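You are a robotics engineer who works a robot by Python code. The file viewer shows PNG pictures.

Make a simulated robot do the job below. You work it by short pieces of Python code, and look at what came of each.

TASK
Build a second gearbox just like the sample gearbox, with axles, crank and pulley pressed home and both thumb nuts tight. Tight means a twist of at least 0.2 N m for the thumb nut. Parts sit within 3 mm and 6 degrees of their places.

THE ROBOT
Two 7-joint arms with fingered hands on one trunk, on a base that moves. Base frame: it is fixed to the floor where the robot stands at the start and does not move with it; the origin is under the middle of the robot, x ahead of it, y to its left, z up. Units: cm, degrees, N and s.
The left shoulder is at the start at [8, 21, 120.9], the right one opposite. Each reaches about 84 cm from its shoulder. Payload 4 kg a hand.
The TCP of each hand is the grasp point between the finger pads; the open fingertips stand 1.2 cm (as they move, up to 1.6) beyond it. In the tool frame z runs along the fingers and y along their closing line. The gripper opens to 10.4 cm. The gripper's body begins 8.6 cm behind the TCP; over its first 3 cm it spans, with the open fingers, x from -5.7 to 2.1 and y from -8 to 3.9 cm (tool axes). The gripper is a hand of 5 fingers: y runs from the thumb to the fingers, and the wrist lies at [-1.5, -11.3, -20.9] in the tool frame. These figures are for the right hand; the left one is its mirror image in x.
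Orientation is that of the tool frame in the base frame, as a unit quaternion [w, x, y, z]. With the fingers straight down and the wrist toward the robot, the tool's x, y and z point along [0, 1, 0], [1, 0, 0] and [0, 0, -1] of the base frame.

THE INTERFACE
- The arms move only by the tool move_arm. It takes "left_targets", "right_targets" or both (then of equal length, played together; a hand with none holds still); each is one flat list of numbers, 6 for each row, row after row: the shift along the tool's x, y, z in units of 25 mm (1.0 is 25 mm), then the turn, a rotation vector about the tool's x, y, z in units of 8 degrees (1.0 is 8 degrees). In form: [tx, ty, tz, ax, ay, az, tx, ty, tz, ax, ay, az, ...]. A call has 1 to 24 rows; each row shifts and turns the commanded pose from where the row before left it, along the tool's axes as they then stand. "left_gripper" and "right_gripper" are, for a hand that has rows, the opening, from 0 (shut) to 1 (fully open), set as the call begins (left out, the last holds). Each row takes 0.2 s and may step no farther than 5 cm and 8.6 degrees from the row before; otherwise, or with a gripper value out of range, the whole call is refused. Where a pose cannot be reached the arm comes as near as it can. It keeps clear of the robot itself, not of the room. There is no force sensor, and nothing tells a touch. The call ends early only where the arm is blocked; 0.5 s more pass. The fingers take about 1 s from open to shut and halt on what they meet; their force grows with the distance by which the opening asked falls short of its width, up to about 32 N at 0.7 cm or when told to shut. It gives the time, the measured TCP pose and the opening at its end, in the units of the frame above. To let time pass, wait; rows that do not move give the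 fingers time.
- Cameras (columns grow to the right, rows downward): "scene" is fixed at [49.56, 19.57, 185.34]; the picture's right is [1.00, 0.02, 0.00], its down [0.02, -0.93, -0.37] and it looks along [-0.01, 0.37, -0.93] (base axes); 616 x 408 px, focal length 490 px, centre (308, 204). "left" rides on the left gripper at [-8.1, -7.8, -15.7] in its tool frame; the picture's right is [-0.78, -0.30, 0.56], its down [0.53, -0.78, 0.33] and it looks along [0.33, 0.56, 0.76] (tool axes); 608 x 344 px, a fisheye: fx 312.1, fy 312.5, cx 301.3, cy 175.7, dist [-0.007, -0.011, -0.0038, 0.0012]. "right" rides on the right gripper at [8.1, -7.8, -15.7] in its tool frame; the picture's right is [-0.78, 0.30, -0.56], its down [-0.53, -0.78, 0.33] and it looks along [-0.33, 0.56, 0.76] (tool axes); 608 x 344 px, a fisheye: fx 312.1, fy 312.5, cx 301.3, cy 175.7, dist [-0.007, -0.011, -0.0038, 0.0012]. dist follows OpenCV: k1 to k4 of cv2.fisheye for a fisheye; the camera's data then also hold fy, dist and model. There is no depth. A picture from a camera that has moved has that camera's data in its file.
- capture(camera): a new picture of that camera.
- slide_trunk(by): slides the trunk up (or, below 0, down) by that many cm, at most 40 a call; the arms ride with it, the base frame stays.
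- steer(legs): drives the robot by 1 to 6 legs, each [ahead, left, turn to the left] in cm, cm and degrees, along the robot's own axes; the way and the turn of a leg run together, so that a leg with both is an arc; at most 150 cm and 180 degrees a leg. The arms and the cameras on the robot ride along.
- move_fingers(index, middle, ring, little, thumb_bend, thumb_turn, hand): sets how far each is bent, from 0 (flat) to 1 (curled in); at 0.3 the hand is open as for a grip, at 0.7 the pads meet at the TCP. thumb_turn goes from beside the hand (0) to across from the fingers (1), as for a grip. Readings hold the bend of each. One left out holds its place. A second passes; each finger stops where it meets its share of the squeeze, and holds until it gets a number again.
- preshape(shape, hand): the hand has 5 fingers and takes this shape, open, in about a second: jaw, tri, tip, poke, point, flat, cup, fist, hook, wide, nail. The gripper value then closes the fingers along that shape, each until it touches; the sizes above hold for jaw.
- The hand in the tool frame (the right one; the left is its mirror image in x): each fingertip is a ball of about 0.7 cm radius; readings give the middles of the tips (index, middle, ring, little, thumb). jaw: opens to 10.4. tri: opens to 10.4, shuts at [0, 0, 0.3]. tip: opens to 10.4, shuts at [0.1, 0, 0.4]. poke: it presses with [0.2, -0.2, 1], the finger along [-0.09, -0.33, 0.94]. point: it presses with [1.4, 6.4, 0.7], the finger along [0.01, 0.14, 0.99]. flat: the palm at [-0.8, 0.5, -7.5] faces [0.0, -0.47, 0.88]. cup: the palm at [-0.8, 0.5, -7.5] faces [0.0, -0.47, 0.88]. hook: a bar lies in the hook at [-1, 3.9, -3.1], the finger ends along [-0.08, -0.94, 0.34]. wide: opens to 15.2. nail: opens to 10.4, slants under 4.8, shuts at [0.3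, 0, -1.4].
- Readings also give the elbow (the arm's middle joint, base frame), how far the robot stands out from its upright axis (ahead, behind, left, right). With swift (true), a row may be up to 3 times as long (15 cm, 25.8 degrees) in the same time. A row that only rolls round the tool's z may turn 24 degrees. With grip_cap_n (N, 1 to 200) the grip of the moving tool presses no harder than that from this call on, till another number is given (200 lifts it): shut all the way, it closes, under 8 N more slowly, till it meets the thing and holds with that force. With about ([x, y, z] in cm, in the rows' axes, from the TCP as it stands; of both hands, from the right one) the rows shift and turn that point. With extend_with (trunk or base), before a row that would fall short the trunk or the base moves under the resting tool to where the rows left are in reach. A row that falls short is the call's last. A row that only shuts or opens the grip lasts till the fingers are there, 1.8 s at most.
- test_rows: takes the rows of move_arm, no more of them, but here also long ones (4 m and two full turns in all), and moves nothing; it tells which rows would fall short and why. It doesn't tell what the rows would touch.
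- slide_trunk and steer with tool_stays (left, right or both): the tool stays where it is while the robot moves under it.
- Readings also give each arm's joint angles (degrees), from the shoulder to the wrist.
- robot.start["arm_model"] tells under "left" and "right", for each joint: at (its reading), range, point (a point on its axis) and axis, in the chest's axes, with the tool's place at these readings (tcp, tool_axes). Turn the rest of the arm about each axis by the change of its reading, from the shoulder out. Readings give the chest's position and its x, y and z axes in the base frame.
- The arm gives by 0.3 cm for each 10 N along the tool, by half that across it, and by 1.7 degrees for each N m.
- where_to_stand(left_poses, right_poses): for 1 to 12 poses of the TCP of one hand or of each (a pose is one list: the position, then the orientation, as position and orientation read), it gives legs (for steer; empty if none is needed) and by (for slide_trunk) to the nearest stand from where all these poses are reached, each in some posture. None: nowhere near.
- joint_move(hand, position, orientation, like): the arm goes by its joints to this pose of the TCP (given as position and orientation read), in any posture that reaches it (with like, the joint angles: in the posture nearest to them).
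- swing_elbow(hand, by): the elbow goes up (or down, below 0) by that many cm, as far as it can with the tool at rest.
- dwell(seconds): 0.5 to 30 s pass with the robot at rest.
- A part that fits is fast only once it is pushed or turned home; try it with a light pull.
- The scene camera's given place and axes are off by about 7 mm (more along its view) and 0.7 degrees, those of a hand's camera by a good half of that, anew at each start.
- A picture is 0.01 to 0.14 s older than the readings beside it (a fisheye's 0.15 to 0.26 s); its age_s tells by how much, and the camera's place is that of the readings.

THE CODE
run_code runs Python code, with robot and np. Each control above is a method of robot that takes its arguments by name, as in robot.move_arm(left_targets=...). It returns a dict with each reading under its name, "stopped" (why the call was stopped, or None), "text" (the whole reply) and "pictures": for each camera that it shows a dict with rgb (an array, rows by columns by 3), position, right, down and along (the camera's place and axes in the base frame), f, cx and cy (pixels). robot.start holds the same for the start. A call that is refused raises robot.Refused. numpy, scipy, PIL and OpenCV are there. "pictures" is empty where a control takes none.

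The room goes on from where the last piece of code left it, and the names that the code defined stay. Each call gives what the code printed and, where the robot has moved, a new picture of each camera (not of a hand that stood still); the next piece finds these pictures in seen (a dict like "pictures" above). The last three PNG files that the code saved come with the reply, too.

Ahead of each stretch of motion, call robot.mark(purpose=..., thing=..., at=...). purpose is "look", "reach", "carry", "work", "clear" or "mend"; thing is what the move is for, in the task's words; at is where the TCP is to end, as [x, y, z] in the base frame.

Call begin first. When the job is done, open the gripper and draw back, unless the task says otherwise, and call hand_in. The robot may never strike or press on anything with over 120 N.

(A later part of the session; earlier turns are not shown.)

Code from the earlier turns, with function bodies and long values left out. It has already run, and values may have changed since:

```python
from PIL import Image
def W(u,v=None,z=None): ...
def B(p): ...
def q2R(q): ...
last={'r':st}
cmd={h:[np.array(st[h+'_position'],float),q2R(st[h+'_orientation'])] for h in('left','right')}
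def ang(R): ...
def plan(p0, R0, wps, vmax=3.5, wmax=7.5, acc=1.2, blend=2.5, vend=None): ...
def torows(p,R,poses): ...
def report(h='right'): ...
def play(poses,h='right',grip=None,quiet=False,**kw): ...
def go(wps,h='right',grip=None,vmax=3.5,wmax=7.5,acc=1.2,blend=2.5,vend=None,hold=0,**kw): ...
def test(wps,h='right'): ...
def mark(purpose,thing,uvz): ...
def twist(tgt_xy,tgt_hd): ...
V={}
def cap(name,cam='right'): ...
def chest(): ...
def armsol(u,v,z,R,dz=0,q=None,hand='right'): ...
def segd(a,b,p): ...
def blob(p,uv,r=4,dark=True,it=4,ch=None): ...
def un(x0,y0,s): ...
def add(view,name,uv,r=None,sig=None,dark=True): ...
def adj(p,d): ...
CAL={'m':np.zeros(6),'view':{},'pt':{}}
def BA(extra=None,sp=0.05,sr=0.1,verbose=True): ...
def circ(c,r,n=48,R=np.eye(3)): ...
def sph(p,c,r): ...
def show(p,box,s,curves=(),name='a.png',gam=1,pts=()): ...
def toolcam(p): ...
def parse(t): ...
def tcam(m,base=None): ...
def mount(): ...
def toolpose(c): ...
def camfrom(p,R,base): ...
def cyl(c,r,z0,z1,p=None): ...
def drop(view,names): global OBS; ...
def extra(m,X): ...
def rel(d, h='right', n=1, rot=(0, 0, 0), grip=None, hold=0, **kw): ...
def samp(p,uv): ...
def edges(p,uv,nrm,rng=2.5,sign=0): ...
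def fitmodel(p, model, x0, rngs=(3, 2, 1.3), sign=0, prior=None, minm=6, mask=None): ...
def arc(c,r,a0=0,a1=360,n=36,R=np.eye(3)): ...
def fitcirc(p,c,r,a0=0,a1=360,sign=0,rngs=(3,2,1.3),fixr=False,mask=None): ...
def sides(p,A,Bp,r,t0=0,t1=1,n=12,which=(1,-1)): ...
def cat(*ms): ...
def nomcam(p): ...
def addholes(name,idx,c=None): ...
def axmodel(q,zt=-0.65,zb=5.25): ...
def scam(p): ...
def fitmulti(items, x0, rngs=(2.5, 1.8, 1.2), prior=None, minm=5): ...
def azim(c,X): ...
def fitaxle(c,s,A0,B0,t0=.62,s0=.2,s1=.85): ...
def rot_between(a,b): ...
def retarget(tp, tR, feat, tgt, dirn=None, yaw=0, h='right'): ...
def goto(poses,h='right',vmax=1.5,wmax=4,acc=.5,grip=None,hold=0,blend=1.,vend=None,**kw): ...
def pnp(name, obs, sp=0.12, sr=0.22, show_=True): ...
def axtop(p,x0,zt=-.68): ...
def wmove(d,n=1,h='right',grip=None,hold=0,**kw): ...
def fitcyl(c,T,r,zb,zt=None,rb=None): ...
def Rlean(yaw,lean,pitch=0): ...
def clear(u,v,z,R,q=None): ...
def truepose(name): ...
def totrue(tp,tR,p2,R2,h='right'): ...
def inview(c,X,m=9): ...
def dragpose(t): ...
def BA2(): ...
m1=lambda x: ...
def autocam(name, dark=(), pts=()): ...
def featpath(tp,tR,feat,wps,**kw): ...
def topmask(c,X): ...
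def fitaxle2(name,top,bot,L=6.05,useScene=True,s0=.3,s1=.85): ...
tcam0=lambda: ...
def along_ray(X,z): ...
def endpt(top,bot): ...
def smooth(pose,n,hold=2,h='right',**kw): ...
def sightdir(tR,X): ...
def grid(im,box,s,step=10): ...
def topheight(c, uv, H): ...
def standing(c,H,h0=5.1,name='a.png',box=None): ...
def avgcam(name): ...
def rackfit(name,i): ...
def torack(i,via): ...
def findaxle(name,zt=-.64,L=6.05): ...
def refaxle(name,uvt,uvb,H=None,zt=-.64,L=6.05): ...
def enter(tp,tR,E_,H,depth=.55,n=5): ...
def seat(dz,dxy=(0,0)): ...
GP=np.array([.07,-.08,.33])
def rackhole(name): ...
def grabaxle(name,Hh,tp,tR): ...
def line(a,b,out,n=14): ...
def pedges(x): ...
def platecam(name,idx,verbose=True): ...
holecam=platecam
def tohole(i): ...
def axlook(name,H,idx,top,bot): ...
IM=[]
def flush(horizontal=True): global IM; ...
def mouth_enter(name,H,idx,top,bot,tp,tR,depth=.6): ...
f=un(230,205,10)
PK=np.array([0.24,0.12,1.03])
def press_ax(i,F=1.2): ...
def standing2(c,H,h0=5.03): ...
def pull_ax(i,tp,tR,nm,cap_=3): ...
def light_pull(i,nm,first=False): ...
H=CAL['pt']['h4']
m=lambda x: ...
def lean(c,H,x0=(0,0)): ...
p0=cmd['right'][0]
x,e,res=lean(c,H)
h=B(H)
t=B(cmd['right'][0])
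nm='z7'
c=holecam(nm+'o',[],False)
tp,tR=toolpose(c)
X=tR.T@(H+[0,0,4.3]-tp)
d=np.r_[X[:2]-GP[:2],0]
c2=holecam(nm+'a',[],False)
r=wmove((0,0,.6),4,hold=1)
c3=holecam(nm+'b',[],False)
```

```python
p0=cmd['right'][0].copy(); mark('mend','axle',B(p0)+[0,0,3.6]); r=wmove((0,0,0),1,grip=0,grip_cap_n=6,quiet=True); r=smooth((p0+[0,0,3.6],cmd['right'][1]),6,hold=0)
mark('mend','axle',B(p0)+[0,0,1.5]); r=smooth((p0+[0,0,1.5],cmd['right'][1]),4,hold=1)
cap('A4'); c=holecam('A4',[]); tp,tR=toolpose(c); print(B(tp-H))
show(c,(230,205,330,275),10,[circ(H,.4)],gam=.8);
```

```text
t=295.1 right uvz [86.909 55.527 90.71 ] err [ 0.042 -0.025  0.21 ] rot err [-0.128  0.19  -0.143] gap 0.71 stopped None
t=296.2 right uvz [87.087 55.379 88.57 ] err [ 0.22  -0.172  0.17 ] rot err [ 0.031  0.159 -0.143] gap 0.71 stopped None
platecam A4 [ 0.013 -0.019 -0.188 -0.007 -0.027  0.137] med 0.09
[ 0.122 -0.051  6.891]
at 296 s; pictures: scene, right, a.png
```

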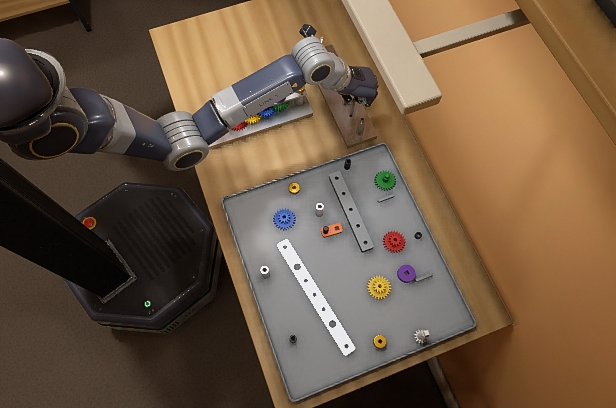

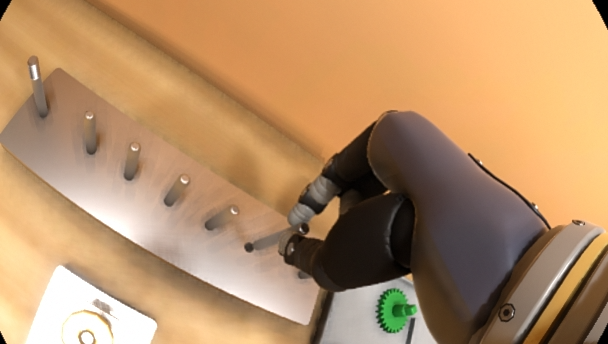

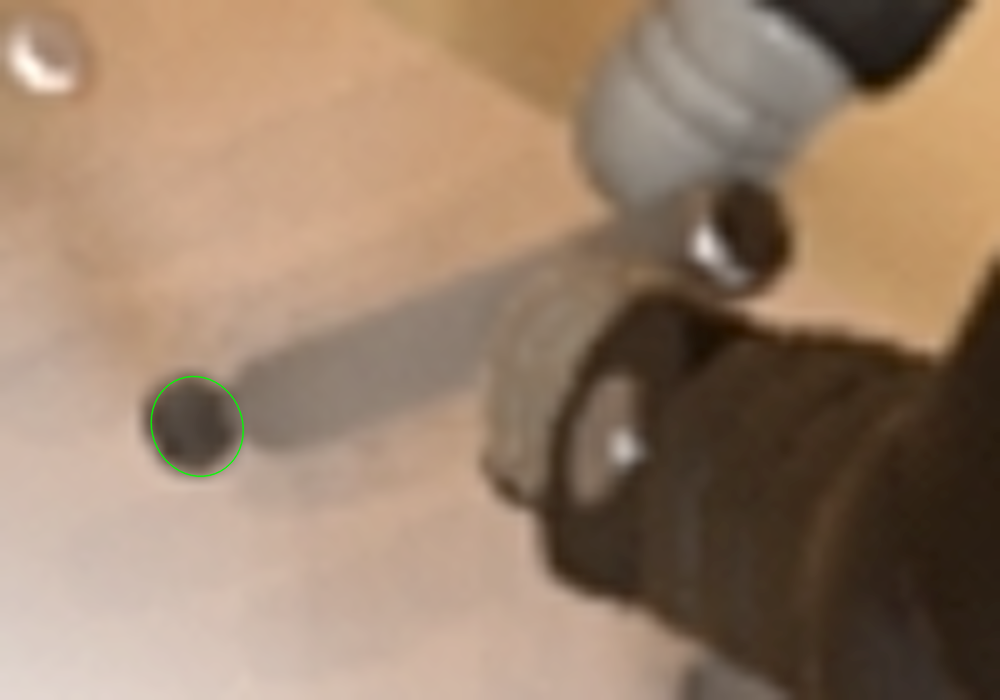

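```python
ks=list(V.keys()); print(ks)
for k in ks:
    if 'tcp' in V[k] and ks.index(k)<ks.index('k1'):
        p,R=V[k]['tcp'][:2]; print(k,B(p).round(1),'z',B(R[:,2]).round(2),'y',B(R[:,1]).round(2),'x',B(R[:,0]).round(2))
```

```text
['d2', 'w1', 'w2', 'w3', 'w4', 'sc', 'start_r', 'start_l', 'w4b', 'g1', 'g1c', 'g1o', 'g1t', 'g1p', 'g1l', 'i1', 's', 'i2', 'i3', 'i4', 'm1', 'm2', 'm3', 'm4', 'm5', 'm6', 'm7', 'm8', 'm9', 'm10', 'm11', 'm12', 'm13', 'm14', 'm15', 'm16', 'm17', 'm18', 'm19', 'm20', 'j1', 'j2', 'j3', 'j4', 'j5', 'j6', 'j7', 'j8', 'j9', 'j10', 'k1', 'k2', 'k3', 'k4', 'k5', 'k6', 'k7', 'k8', 'k9', 'k10', 'k11', 'l1', 'l2o', 'l2', 'l5', 'l6', 'l7', 'l8', 'l9a', 'l9b', 'l10', 'n1', 'n2o', 'n2', 'n5', 'n6', 'n7a', 'n7b', 'o1', 'o2o', 'o2', 'o5', 'o5b', 'o6', 'o7a', 'o7b', 'p1', 'p2', 'p3', 'p4', 'q1a', 'q1b', 'q2a', 'q2b', 'q3a', 'q3b', 'q4a', 'q4b', 'u1', 'u2', 'u3', 'u4', 'u5', 'u6a', 'u6b', 'u7', 'u8', 'u9', 'v4a', 'v4b', 'v4c', 'w5', 'w6a', 'w6b', 'w70', 'w71', 'w72', 'x1', 'x2', 'x3', 'y2o', 'y2a', 'y2b', 'y1o', 'y1a', 'y1b', 'y0o', 'y0a', 'y0b', 'y4o', 'y4a', 'y4b', 'z1', 'z2', 'z3', 'z4', 'z5', 'z6', 'z7o', 'z7a', 'z7b', 'A4']
d2 [ 66.   88.6 107.6] z [-0. -0. -1.] y [ 0.94  0.33 -0.  ] x [-0.33  0.94 -0.  ]
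w1 [ 68.   69.9 101.2] z [-0.    0.01 -1.  ] y [ 0.94 -0.34 -0.01] x [0.34 0.94 0.01]
w2 [70.  51.8 99.2] z [-0.  0. -1.] y [ 0.98  0.18 -0.  ] x [-0.18  0.98  0.  ]
w3 [74.1 37.7 97. ] z [-0.  0. -1.] y [ 1.    0.09 -0.  ] x [-0.09  1.    0.  ]
w4 [86.8 55.3 88.5] z [ 0.    0.01 -1.  ] y [ 1. -0.  0.] x [0.   1.   0.01]
w4b [76.3 24.7 95. ] z [-0.    0.01 -1.  ] y [ 1. -0. -0.] x [0.   1.   0.01]
g1 [77.  23.7 86.1] z [ 0.    0.01 -1.  ] y [1. 0. 0.] x [-0.    1.    0.01]
g1c [76.9 24.  86. ] z [-0.    0.01 -1.  ] y [ 1. -0. -0.] x [0.   1.   0.01]
g1o [77.2 24.1 86. ] z [ 0.    0.01 -1.  ] y [1. 0. 0.] x [-0.    1.    0.01]
g1t [77.1 24.1 86. ] z [ 0.    0.01 -1.  ] y [1. 0. 0.] x [-0.    1.    0.01]
g1p [77.2 24.1 86. ] z [ 0.    0.01 -1.  ] y [1. 0. 0.] x [-0.    1.    0.01]
g1l [77.2 23.8 90.9] z [ 0.  0. -1.] y [1. 0. 0.] x [-0.  1.  0.]
i1 [87.2 55.3 88.8] z [ 0.  0. -1.] y [1. 0. 0.] x [-0.  1.  0.]
s [87.  55.8 88.2] z [ 0.1   0.06 -0.99] y [ 1.  -0.   0.1] x [-0.    1.    0.06]
i2 [86.9 55.3 87.6] z [ 0.05  0.   -1.  ] y [ 1.   -0.    0.05] x [0. 1. 0.]
i3 [87.1 55.6 87.1] z [ 0.06  0.   -1.  ] y [ 1.   -0.    0.06] x [0. 1. 0.]
i4 [87.  55.4 86.1] z [ 0.06  0.   -1.  ] y [ 1.   -0.    0.06] x [0. 1. 0.]
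m1 [86.2 51.9 92. ] z [ 0.  0. -1.] y [ 1. -0.  0.] x [0. 1. 0.]
m2 [87.  54.  84.3] z [ 0.1  -0.52 -0.85] y [0.98 0.19 0.  ] x [-0.16  0.83 -0.53]
m3 [87.  54.1 82.9] z [ 0.1  -0.52 -0.85] y [0.98 0.19 0.  ] x [-0.16  0.83 -0.53]
m4 [87.1 54.2 82.8] z [ 0.1  -0.52 -0.85] y [0.98 0.19 0.  ] x [-0.16  0.83 -0.53]
m5 [87.3 54.3 83. ] z [ 0.11 -0.52 -0.85] y [0.98 0.19 0.01] x [-0.16  0.83 -0.53]
m6 [87.  54.3 83. ] z [ 0.1  -0.52 -0.85] y [0.98 0.19 0.  ] x [-0.16  0.83 -0.53]
m7 [87.  54.1 84.1] z [ 0.1  -0.52 -0.85] y [ 0.98  0.19 -0.  ] x [-0.16  0.83 -0.53]
m8 [87.2 53.3 81.4] z [ 0.08 -0.4  -0.91] y [0.98 0.19 0.  ] x [-0.17  0.89 -0.41]
m9 [87.3 53.3 81.3] z [ 0.09 -0.4  -0.91] y [0.98 0.19 0.01] x [-0.17  0.9  -0.41]
m10 [87.2 53.3 83.2] z [ 0.08 -0.4  -0.91] y [0.98 0.19 0.  ] x [-0.17  0.9  -0.41]
m11 [87.1 52.9 83. ] z [ 0.1  -0.43 -0.9 ] y [0.98 0.22 0.  ] x [-0.19  0.88 -0.44]
m12 [87.1 53.  82.9] z [ 0.1  -0.43 -0.9 ] y [0.98 0.22 0.01] x [-0.19  0.88 -0.44]
m13 [85.3 54.2 83.1] z [ 0.33 -0.3  -0.9 ] y [0.69 0.73 0.  ] x [-0.65  0.62 -0.44]
m14 [83.2 54.5 82.9] z [ 0.44 -0.07 -0.9 ] y [0.16 0.99 0.01] x [-0.88  0.15 -0.45]
m15 [83.2 54.6 82.9] z [ 0.44 -0.07 -0.9 ] y [0.16 0.99 0.  ] x [-0.88  0.15 -0.44]
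m16 [81.6 54.8 82.4] z [ 0.6  -0.08 -0.79] y [ 0.12  0.99 -0.  ] x [-0.79  0.1  -0.61]
m17 [81.7 55.2 82.4] z [ 0.6  -0.08 -0.79] y [ 0.13  0.99 -0.  ] x [-0.79  0.1  -0.61]
m18 [81.5 55.1 83.8] z [ 0.6  -0.08 -0.79] y [ 0.13  0.99 -0.  ] x [-0.79  0.1  -0.61]
m19 [77.6 54.8 85. ] z [ 0.01  0.01 -1.  ] y [0.03 1.   0.01] x [-1.    0.03 -0.01]
m20 [82.5 54.8 86.8] z [ 0.01  0.01 -1.  ] y [0.03 1.   0.01] x [-1.    0.03 -0.01]
j1 [87.2 55.2 88.9] z [ 0.1  -0.02 -1.  ] y [1.  0.  0.1] x [-0.    1.   -0.02]
j2 [87.  55.8 88.2] z [ 0.1   0.06 -0.99] y [ 1.  -0.   0.1] x [-0.    1.    0.06]
j3 [87.  55.8 88.2] z [ 0.1   0.06 -0.99] y [ 1.  -0.   0.1] x [-0.    1.    0.06]
j4 [86.5 55.8 88.3] z [ 0.1   0.06 -0.99] y [ 1.  -0.   0.1] x [-0.    1.    0.06]
j5 [86.8 55.7 88. ] z [ 0.04  0.05 -1.  ] y [ 1.   -0.    0.04] x [-0.    1.    0.05]
j6 [87.  55.7 87.8] z [ 0.04  0.05 -1.  ] y [ 1.   -0.    0.04] x [-0.    1.    0.05]
j7 [87.1 55.5 87.1] z [ 0.04  0.05 -1.  ] y [ 1.   -0.    0.04] x [-0.    1.    0.05]
j8 [87.  55.6 86.7] z [ 0.04  0.05 -1.  ] y [ 1.   -0.    0.04] x [0.   1.   0.05]
j9 [87.1 55.6 86. ] z [ 0.04  0.05 -1.  ] y [ 1.   -0.    0.04] x [0.   1.   0.05]
j10 [87.1 55.4 85.9] z [ 0.04  0.05 -1.  ] y [ 1.   -0.    0.04] x [0.   1.   0.05]
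at 296 s; pictures: none, as the robot has not moved
```

```python
c=holecam('A4',[4]); tp,tR=toolpose(c)
top,bot=refaxle('A4',f(730,237),f(280,402),H,zt=-.45,L=6.07)
E_=endpt(top,bot); d=B(tR@(bot-top)); print('tilt',np.degrees(d[:2]/-d[2]),B(tp+tR@E_-H))
pz=retarget(tp,tR,E_,H+[0,0,.35],bot-top); mark('mend','axle',B(pz[0])); smooth(pz,4,hold=1); c,tp,tR=axlook('A5',H,[],top,bot)
out=mouth_enter('A6',H,[],top,bot,tp,tR); flush()
```

```text
platecam A4 [ 0.058 -0.032 -0.243 -0.016  0.01   0.066] med 0.09
top [-0.066  0.09  -0.45 ] bot [-0.048 -0.051  5.62 ] res 0.12
tilt [-1.506  0.214] [ 0.045 -0.118  1.222]
t=297.4 right uvz [86.683 55.553 87.7  ] err [ 0.01  -0.136  0.173] rot err [ 0.057  0.298 -0.238] gap 0.71 stopped None
end-hole [-0.074  0.012  0.07 ] along sight [-0.047 -0.015] tilt [-0.12  -0.095]
end-hole [-0.059  0.029  0.129] along sight [-0.01 -0.02] tilt [-0.305 -0.036]
t=300.0 right uvz [86.77  55.529 86.98 ] err [-0.02  -0.135  0.151] rot err [-0.007  0.393 -0.239] gap 0.61 stopped None
[0.08, 0.83, 0.4] [0.06, -0.86, 0.31]
end-hole [-0.077  0.019 -0.545] along sight [-0.284  0.227] tilt [-0.277 -0.026]
at 300 s; pictures: scene, right, b.png, a.png
```

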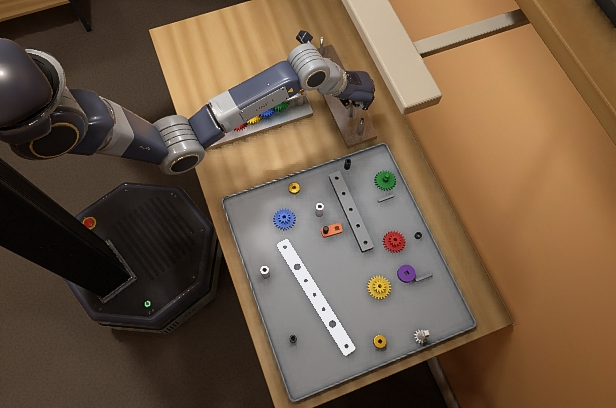

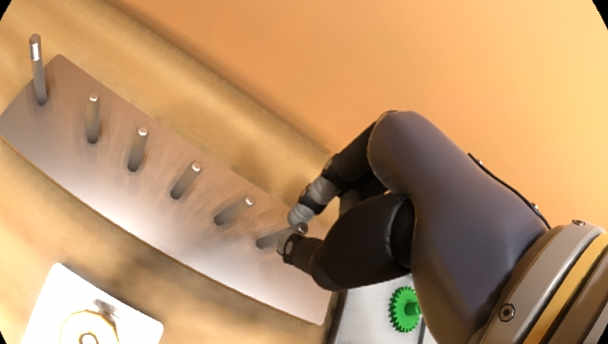

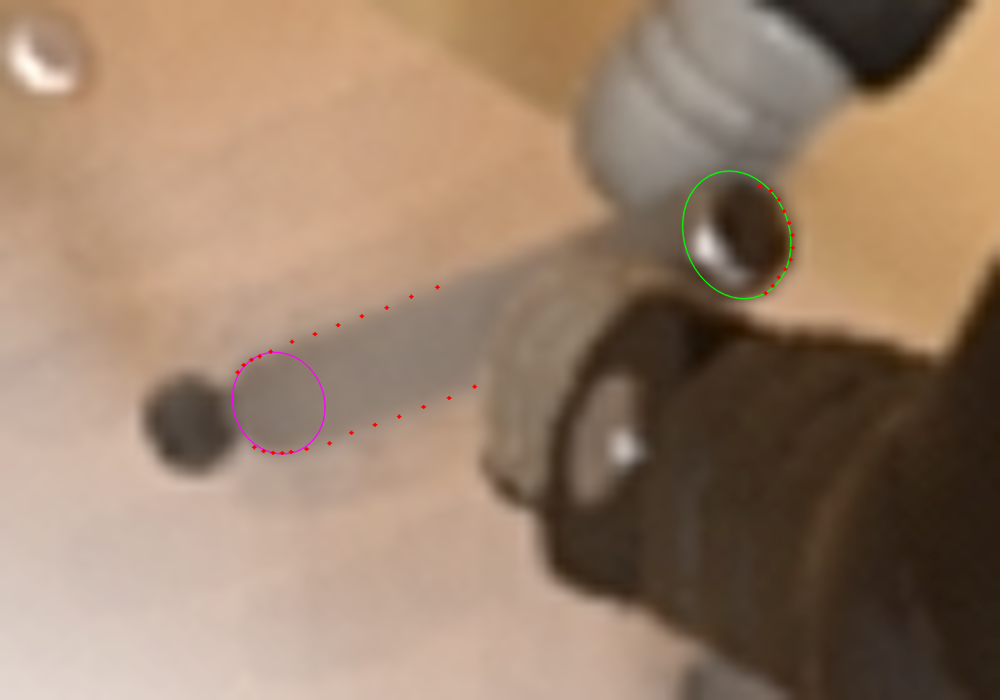

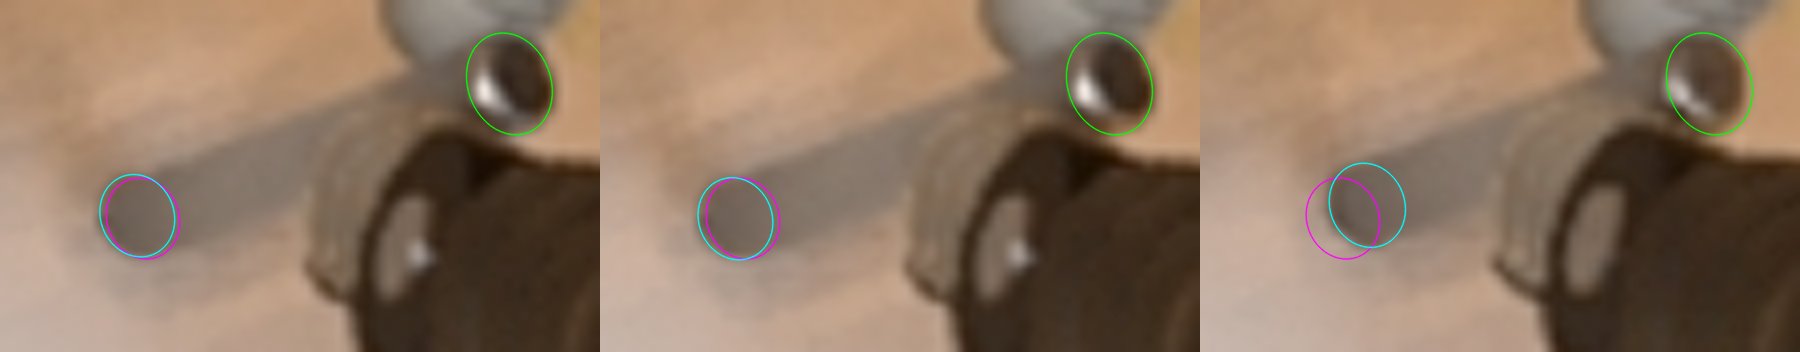

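```python
seat(.58,(.06,0))
t=B(cmd['right'][0]); mark('reach','axle',(h[0]-.1,h[1]-.05,88.3)); go([(t[0],t[1],88.2,0),(h[0]-.1,h[1]-.05,89.4,0)],blend=.8,quiet=True)
r=robot.preshape(shape='poke',hand='right'); last['r']=r
r=go([(h[0]-.1,h[1]-.05,88.25,0)],vmax=.3,hold=2); print(r['right_fingertips'][0])
cap('A7'); c=holecam('A7',[]); tp,tR=toolpose(c); off=tp+tR@PK-H-[0,0,5.2]; print('tip-top',B(off)); x,e,res=lean(c,H); print(x,res)
show(c,(240,200,320,265),10,[circ(H+[0,0,5.08],.39),sph(c,tp+tR@(PK-[0,0,.7]),.65)],gam=.7,pts=e);
```

```text
t=301.6 right uvz [87.01  55.615 86.29 ] err [ 0.159 -0.049  0.041] rot err [ 0.057  0.298 -0.238] gap 0.6 stopped None
t=307.9 right uvz [86.91  55.289 88.33 ] err [ 0.113 -0.062  0.08 ] rot err [ 0.128 -0.19  -0.492] gap 0.0 stopped None
[0.21, 0.07, 0.29]
platecam A7 [-0.025  0.043  0.107 -0.075  0.033 -0.04 ] med 0.08
tip-top [0.103 0.058 0.26 ]
[-0.031 -0.005 -0.014] 0.13005765518787962
at 308 s; pictures: scene, right, a.png
```

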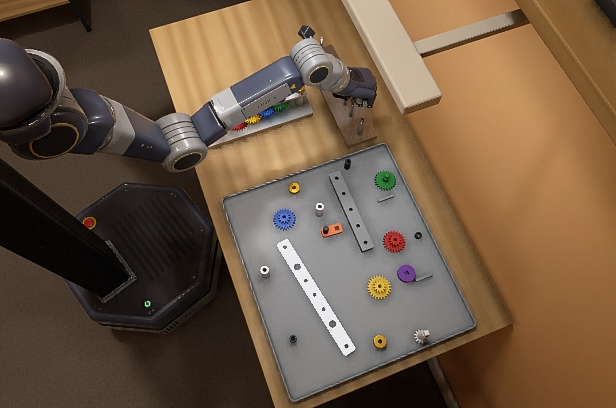

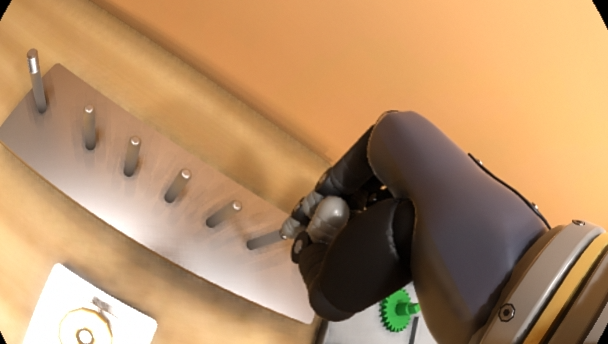

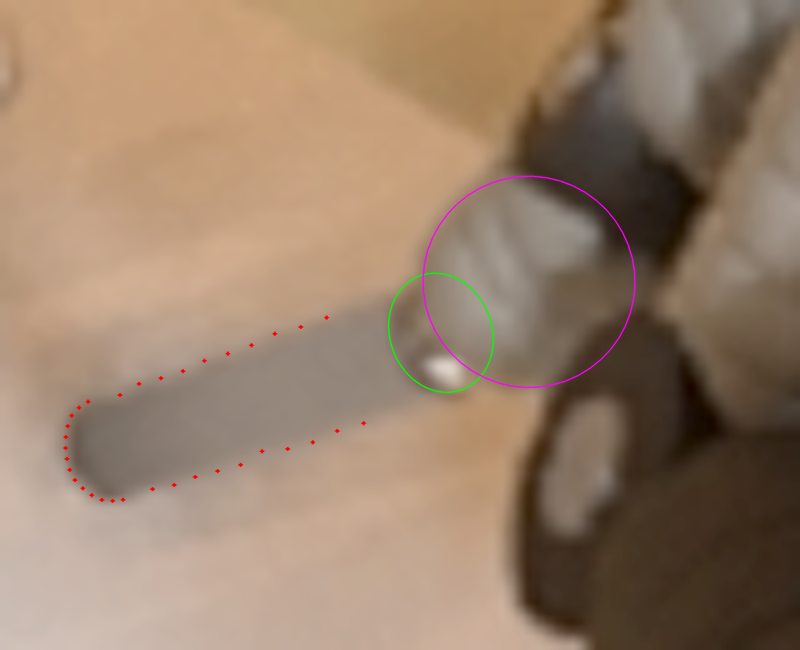

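```python
p0=cmd['right'][0]; mark('work','axle',B(p0)+[-.1,-.12,-1.85])
r=play([(p0+W(-.1*a,-.12*a,-b),cmd['right'][1]) for a,b in ((.7,.05),(1,.2),(1,.5),(1,.9),(1,1.3),(1,1.65),(1,1.85),(1,1.85),(1,1.85))]); print(r['right_fingertips'][0])
cap('A8'); c=holecam('A8',[]); tp,tR=toolpose(c); print('  pressed: tcp',B(tp-H)); x,e,res=lean(c,H); print(x,res)
show(c,(240,200,320,265),8,[circ(H+[0,0,5.08],.39),sph(c,H+[0,0,5.8],.65)],gam=.7,pts=e);
```

```text
t=310.2 right uvz [87.123 55.203 87.48 ] err [ 0.426 -0.029  1.08 ] rot err [ 0.261 -1.206 -0.397] gap 0.0 stopped None
[0.3, -0.22, 0.23]
platecam A8 [-0.001  0.004 -0.029 -0.059  0.003  0.097] med 0.10
  pressed: tcp [ 0.185 -0.205  5.778]
[-0.099 -0.045  0.019] 0.10145733728827744
at 310 s; pictures: scene, right, a.png
```

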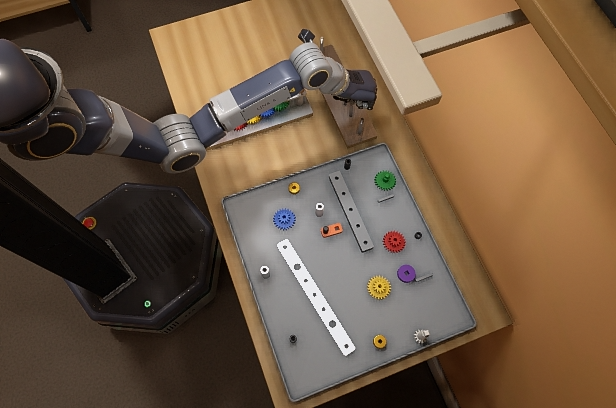

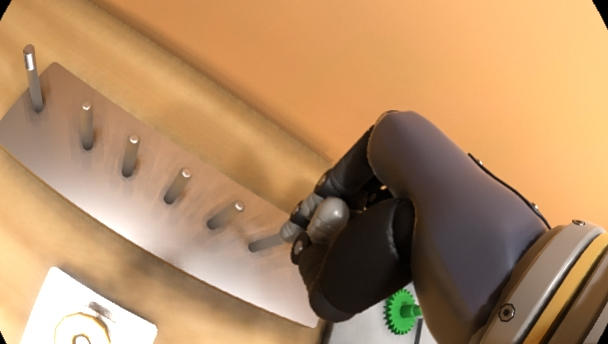

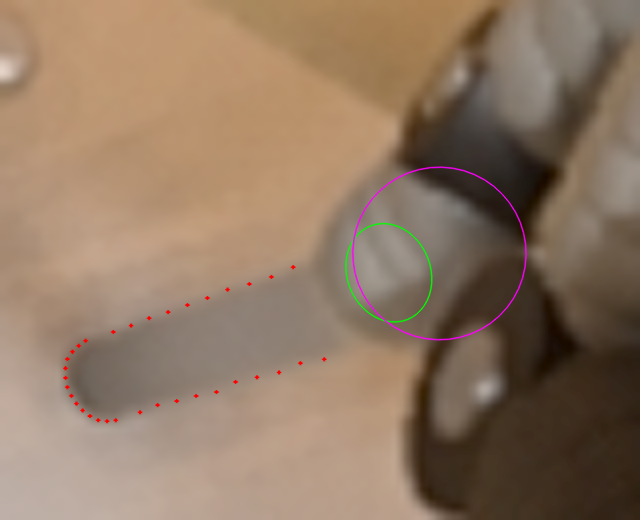

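```python
mark('work','axle',B(cmd['right'][0])+[0,0,.9])
for j,dz in enumerate((.3,.3,.3)):
    r=wmove((.02,.02,dz),2,hold=3); cap('A9%d'%j); c=holecam('A9%d'%j,[],False); tp,tR=toolpose(c); print('  tcp',B(tp-H),r['right_fingertips'][0],lean(c,H)[0])
    IM.append(show(c,(240,200,320,265),6,[circ(H+[0,0,5.08],.39),sph(c,H+[0,0,5.8],.65)],gam=.7,name=None))
flush()
```

```text
t=311.7 right uvz [86.971 55.253 87.86 ] err [0.254 0.002 1.16 ] rot err [ 0.292 -1.047 -0.397] gap 0.0 stopped None
  tcp [ 0.197 -0.171  5.924] [0.18, 0.19, 0.33] [0.172 0.    0.011]
t=313.0 right uvz [87.003 55.198 87.6  ] err [ 0.266 -0.074  0.6  ] rot err [ 0.194 -0.698 -0.492] gap 0.0 stopped None
  tcp [ 0.042 -0.197  5.854] [0.16, 0.0, 0.29] [-0.02  -0.03   0.024]
t=314.4 right uvz [86.832 55.256 87.88 ] err [ 0.075 -0.036  0.58 ] rot err [ 0.194 -0.698 -0.492] gap 0.0 stopped None
  tcp [-0.034 -0.224  5.967] [0.26, 0.37, 0.38] [ 0.095 -0.008  0.008]
at 314 s; pictures: scene, a.png
```

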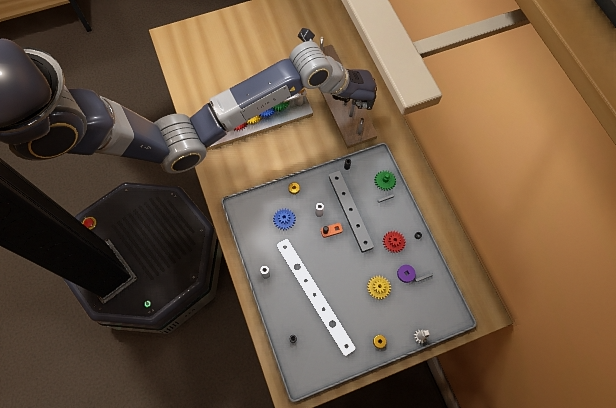

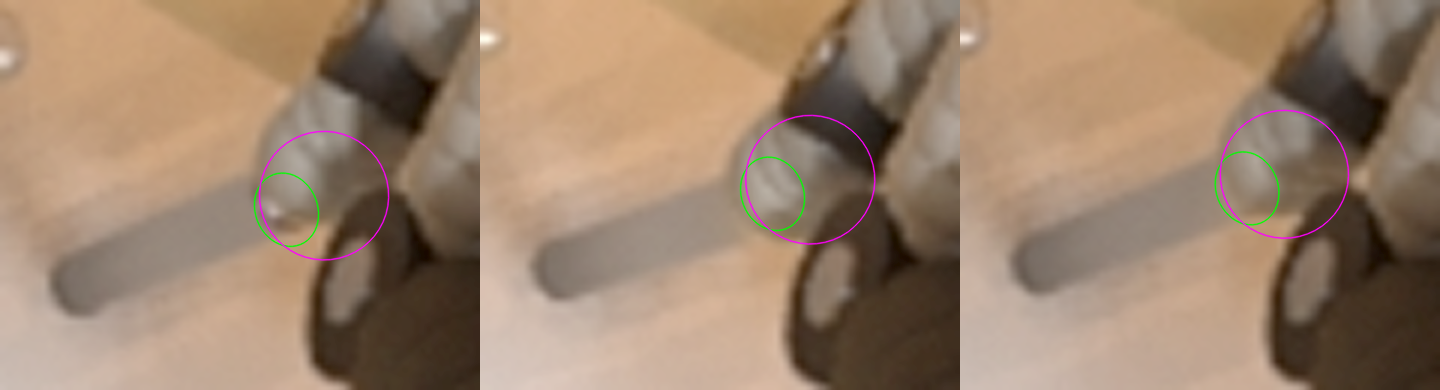

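```python
for k,i in (('p2',0),('p3',0),('p4',0),('q1a',1),('q1b',1),('q2a',2),('q2b',2),('q3a',3),('q3b',3),('q4a',4),('q4b',4),('u1',4),('u2',4),('u7',4),('u8',4),('v4a',4),('v4b',4),('v4c',4),('z5',4),('A8',4),('x2',3),('x3',3),('y2a',2),('y2b',2),('y1a',1),('y1b',1),('y0a',0),('y0b',0),('y4a',4),('y4b',4)):
    c=CAL['C'][k]; x,e,res=lean(c,CAL['pt']['h%d'%i]); print(k,i,x,'%.2f'%res,'tcp z %.2f'%(toolpose(c)[0][2]-81.8),'read z %.2f'%(V[k]['tcp'][0][2]-81.8))
ims=[]
for j in range(4):
    p=cap('tmp'); ims.append(show(p,(240,200,320,265),5,gam=.7,name=None)); print(p.get('age_s'))
Image.fromarray(np.hstack(ims)).save('a.png')
```

```text
p2 0 [-0.009 -0.018  0.003] 0.10 tcp z 6.63 read z 6.51
p3 0 [ 0.002 -0.018  0.009] 0.17 tcp z 6.00 read z 5.99
p4 0 [ 0.002 -0.035  0.   ] 0.08 tcp z 6.04 read z 6.03
q1a 1 [ 0.012 -0.024 -0.004] 0.09 tcp z 6.76 read z 6.71
q1b 1 [ 0.027 -0.012  0.008] 0.14 tcp z 6.00 read z 5.92
q2a 2 [ 0.022 -0.021  0.019] 0.13 tcp z 6.59 read z 6.43
q2b 2 [ 0.004 -0.017  0.003] 0.12 tcp z 5.94 read z 5.92
q3a 3 [ 0.021 -0.005  0.001] 0.06 tcp z 6.44 read z 6.45
q3b 3 [-0.049 -0.02   0.004] 0.13 tcp z 5.89 read z 5.91
q4a 4 [ 0.037 -0.023  0.04 ] 0.09 tcp z 6.29 read z 6.18
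q4b 4 [ 0.145 -0.05   0.029] 0.09 tcp z 6.03 read z 6.08
u1 4 [-0.016 -0.021  0.001] 0.11 tcp z 6.66 read z 6.70
u2 4 [ 0.037 -0.008  0.011] 0.08 tcp z 4.75 read z 4.72
u7 4 [-0.015  0.005  0.006] 0.08 tcp z 6.50 read z 6.49
u8 4 [ 0.11  -0.033  0.016] 0.07 tcp z 6.00 read z 6.07
v4a 4 [-0.014 -0.015  0.014] 0.08 tcp z 4.61 read z 4.68
v4b 4 [ 0.079  0.006 -0.002] 0.10 tcp z 4.91 read z 4.86
v4c 4 [ 0.055 -0.036  0.015] 0.08 tcp z 5.43 read z 5.40
z5 4 [-0.071 -0.039  0.015] 0.10 tcp z 5.81 read z 5.76
A8 4 [-0.099 -0.045  0.019] 0.10 tcp z 5.77 read z 5.68
x2 3 [-0.036 -0.017  0.009] 0.13 tcp z 4.64 read z 4.69
x3 3 [-0.055 -0.004 -0.011] 0.10 tcp z 5.24 read z 5.36
y2a 2 [-0.026 -0.024  0.019] 0.14 tcp z 4.60 read z 4.59
y2b 2 [-0.025 -0.011  0.004] 0.10 tcp z 5.24 read z 5.26
y1a 1 [-0.046 -0.019  0.008] 0.11 tcp z 4.62 read z 4.58
y1b 1 [-0.041 -0.013 -0.003] 0.16 tcp z 5.25 read z 5.24
y0a 0 [-0.022 -0.035  0.015] 0.12 tcp z 4.59 read z 4.59
y0b 0 [-0.032 -0.006 -0.01 ] 0.08 tcp z 5.12 read z 5.14
y4a 4 [-0.275 -0.008 -0.   ] 0.13 tcp z 4.66 read z 4.65
y4b 4 [-0.439 -0.035 -0.009] 0.22 tcp z 5.13 read z 5.24
0.245
0.245
0.245
0.245
at 314 s; pictures: a.png
```

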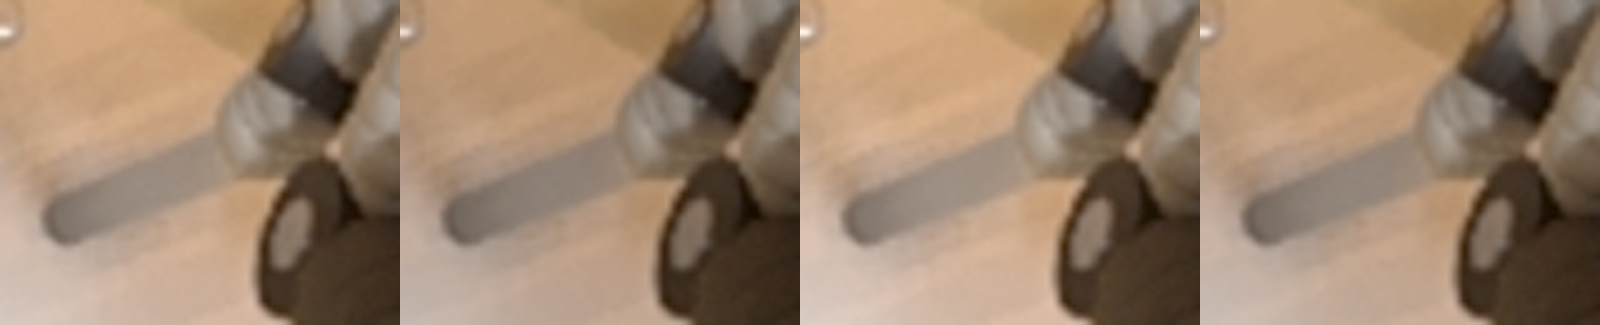

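```python
ims=[show(V[k],(200,160,400,320),2.4,gam=.8,name=None) for k in ('i4','m1','m3','m13','m16','m19')]
Image.fromarray(np.vstack([np.hstack(ims[:3]),np.hstack(ims[3:])])).save('a.png')
for j in robot.start['arm_model']['right']: print(j if isinstance(j,str) else {k:j[k] for k in ('at','range')})
```

```text
at
range
point
axis
slides
tcp
tool_axes
at 314 s; pictures: a.png
```

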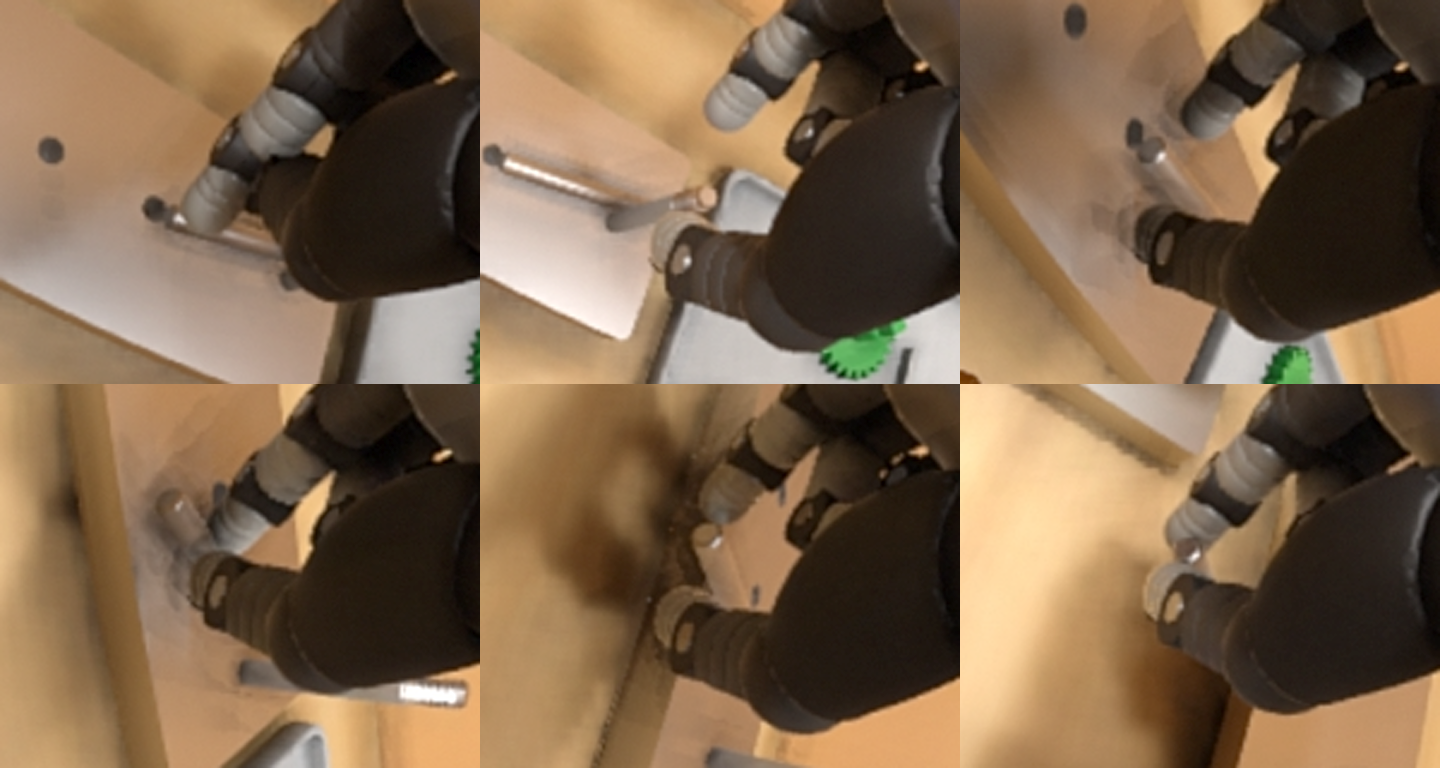

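```python
c=avgcam('o1'); Rh=CAL['pt']['r0']
def grid(c,box,s,us,vs,z,**kw):
    cv=[(np.array([W(u,v,z) for v in np.linspace(vs[0],vs[-1],12)]),0) for u in us]+[(np.array([W(u,v,z) for u in np.linspace(us[0],us[-1],12)]),2) for v in vs]
    return show(c,box,s,cv,**kw)
grid(c,(170,150,330,300),7,[75,76,77,78,79],[40,41,42,43,44,45,46],82.065,gam=.8)
print(robot.start['arm_model']['right']['range'])
for w in [(86.9,55.4,86.4,Rlean(0,35)),(77.1,39,83,Rlean(0,-30)),(77.1,39,83,Rlean(0,-40)),(77.1,44,82.6,Rlean(0,28)),(77.1,41,87,Rlean(0,-45)),(77.1,41,87,Rlean(0,-60))]:
    print(B(w[3][:,2]).round(2),end=' '); clear(*w)
```

```text
[[-107.0, 107.0], [-66.0, 124.0], [-147.0, 147.0], [2.0, 147.0], [-164.0, 164.0], [-115.0, 115.0], [-172.0, 172.0]]
[ 0.   -0.57 -0.82] e0.00 q [ -2.  42.  -7.  47. -42. -69.  24.] el [ 49.  53. 103.] wr [ 76.  66. 104.] arm-sample 13.6 cam [78.4 72.  95.1] handbase [81.9 62.  97.6]
[-0.    0.5  -0.87] e0.00 q [ 28.  24.  30.  68.  33. -75. -33.] el [42. 46. 99.] wr [ 66.  27. 100.] arm-sample 22.5 cam [ 68.6  38.1 101.7] handbase [72.1 31.6 93.8]
[ 0.    0.64 -0.77] e0.00 q [ 31.  27.  35.  60.  37. -80. -36.] el [ 44.  45. 100.] wr [66. 24. 98.] arm-sample 22.4 cam [ 68.6  34.9 101.2] handbase [72.1 29.9 92.3]
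[ 0.   -0.47 -0.88] e0.00 q [  4.  14.   7.  81. -34. -62.   7.] el [36. 48. 97.] wr [ 66.  52. 102.] arm-sample 13.7 cam [68.6 59.4 93.2] handbase [72.1 49.2 94.5]
[ 0.    0.71 -0.71] e0.00 q [ 28.  27.  36.  66.  40. -85. -29.] el [44. 45. 99.] wr [ 66.  25. 101.] arm-sample 22.0 cam [ 68.6  35.3 104.8] handbase [72.1 31.1 95.5]
[-0.    0.87 -0.5 ] e0.00 q [ 32.  32.  43.  53.  44. -90. -32.] el [ 46.  44. 101.] wr [66. 22. 96.] arm-sample 22.1 cam [ 68.6  30.9 102.7] handbase [72.1 29.2 92.6]
at 314 s; pictures: a.png
```

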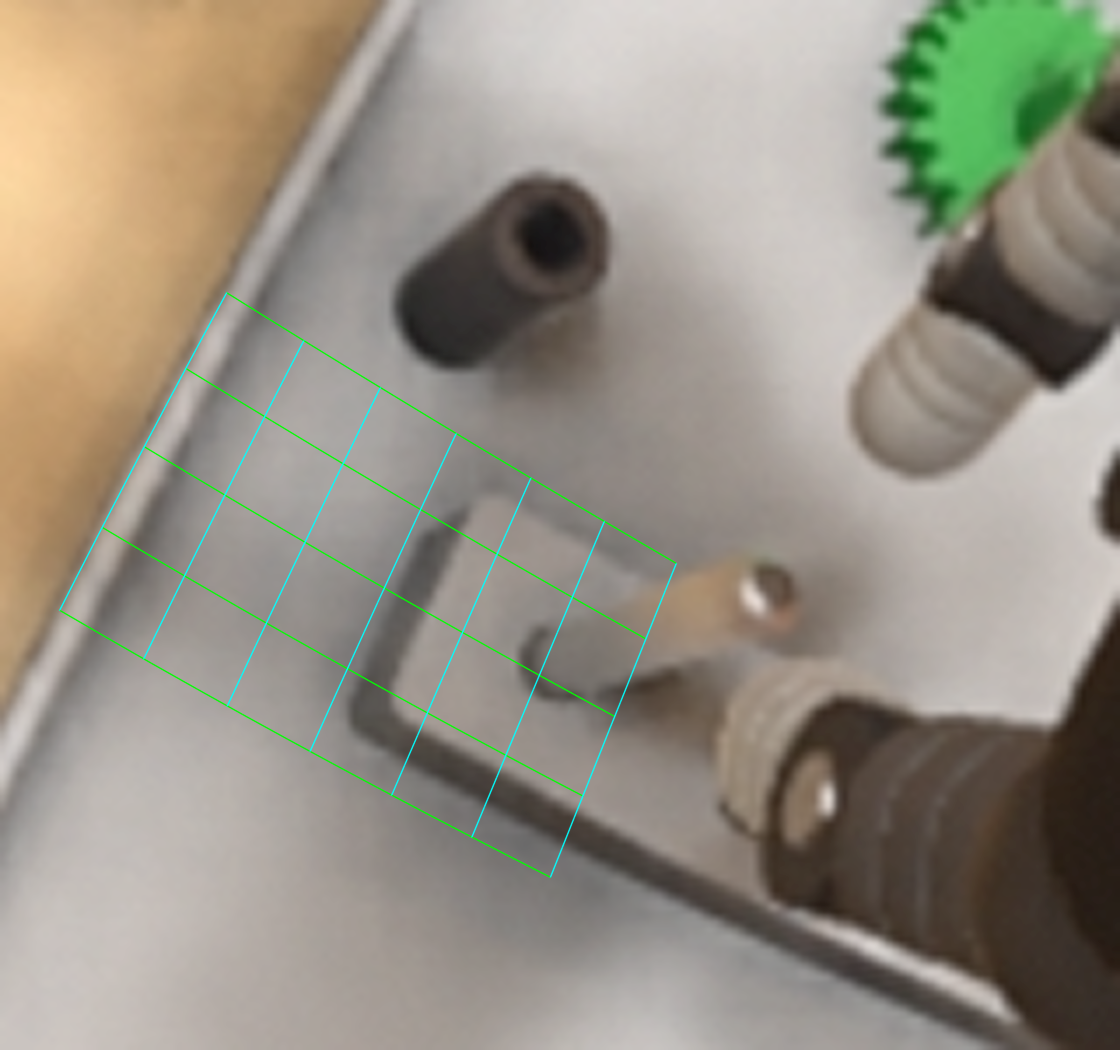

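```python
t=B(cmd['right'][0]); mark('mend','axle',(h[0],h[1],89.6)); go([(t[0],t[1],88.3,0),(h[0],h[1]+.2,89.6,0)],vmax=.6,blend=.8,quiet=True)
r=robot.preshape(shape='tip',hand='right'); last['r']=r
RA=Rlean(0,40); pg=H+[0,0,4.33]-RA@GP; e=B(pg)+[-.05,.15,1.9]
mark('mend','axle',e); r=go([(e[0],e[1],e[2]+1.2,Rlean(0,30)),(*e,RA)],grip=0.19,vmax=1,wmax=6,blend=.6,hold=1)
cap('B1'); c=holecam('B1',[]); tp,tR=toolpose(c); print(B(tp),B(pg))
show(c,(150,130,380,300),5,[(circ(CAL['pt']['h%d'%i]+[0,0,z],.39),k) for i in range(5) for k,z in enumerate((0,5.08))],gam=.8);
```

```text
t=318.6 right uvz [86.963 55.58  88.47 ] err [ 0.036 -0.13   0.146] rot err [ 0.175 -0.035 -0.314] gap 1.95 stopped None
platecam B1 [ 0.028 -0.036  0.039 -0.022  0.009  0.045] med 0.06
[87.052 55.542 88.453] [86.977 55.56  86.424]
at 319 s; pictures: scene, right, a.png
```

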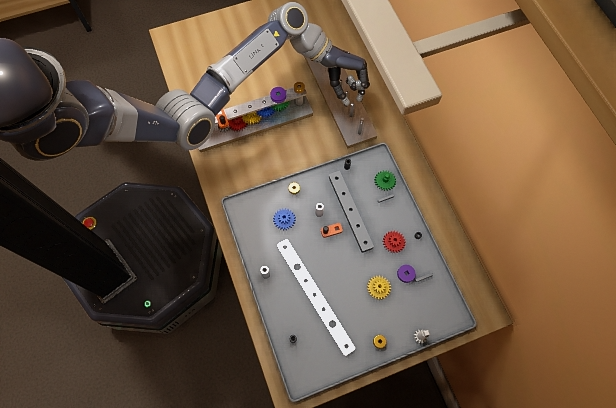

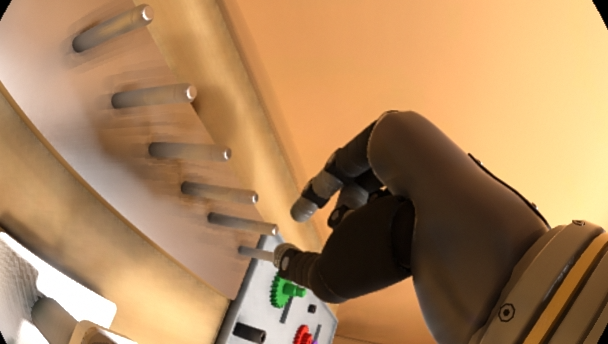

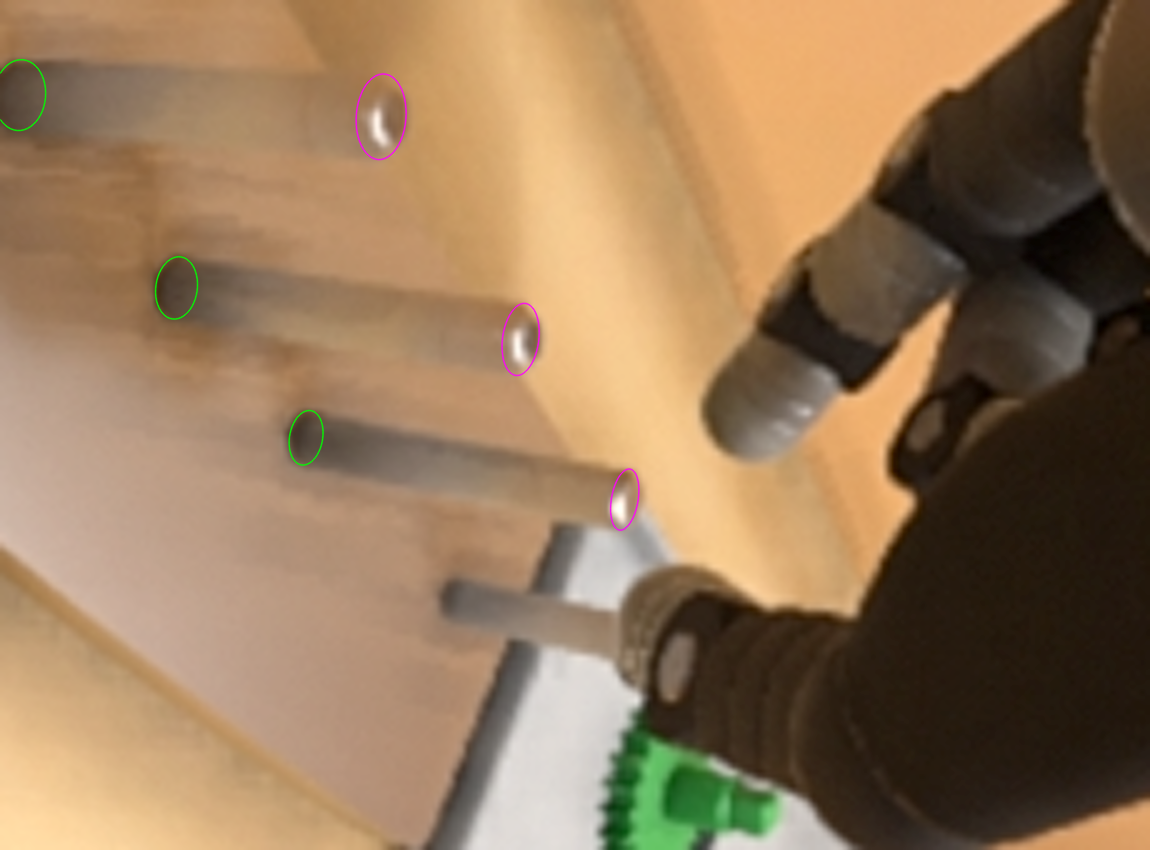

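```python
pz=retarget(tp,tR,GP,H+[0,0,4.33]); mark('mend','axle',B(pz[0])); smooth(pz,5,hold=1)
cap('B2'); c=holecam('B2',[]); tp,tR=toolpose(c); off=tp+tR@GP-H-[0,0,4.33]; print('grip off',B(off))
if np.linalg.norm(off[:2])>.1: smooth((cmd['right'][0]-off*[1,1,0],cmd['right'][1]),2,hold=0,quiet=True)
r=wmove((0,0,0),1,grip=0,grip_cap_n=8,hold=1); print(r['right_fingertips'][0],r['right_fingertips'][4])
cap('B3'); c3=holecam('B3',[]); tp,tR=toolpose(c3); print('grip off',B(tp+tR@GP-H-[0,0,4.33]))
Image.fromarray(np.hstack([show(cc,(205,190,325,275),6,[circ(H+[0,0,5.08],.39),circ(H,.4)],gam=.7,name=None) for cc in (c,c3)])).save('a.png')
```

```text
t=320.0 right uvz [87.01  55.669 86.36 ] err [ 0.16  -0.051  0.063] rot err [ 0.175 -0.035 -0.314] gap 1.93 stopped None
platecam B2 [ 0.056  0.04  -0.057 -0.042  0.01   0.031] med 0.05
grip off [-0.075  0.168  0.047]
t=322.4 right uvz [87.068 55.387 86.42 ] err [ 0.143 -0.165  0.123] rot err [ 0.175 -0.035 -0.314] gap 0.59 stopped None
[0.19, 0.86, 0.44] [0.14, -0.92, 0.16]
platecam B3 [-0.011  0.013 -0.014  0.004 -0.004 -0.013] med 0.04
grip off [ 0.035 -0.164  0.016]
at 322 s; pictures: scene, right, a.png
```

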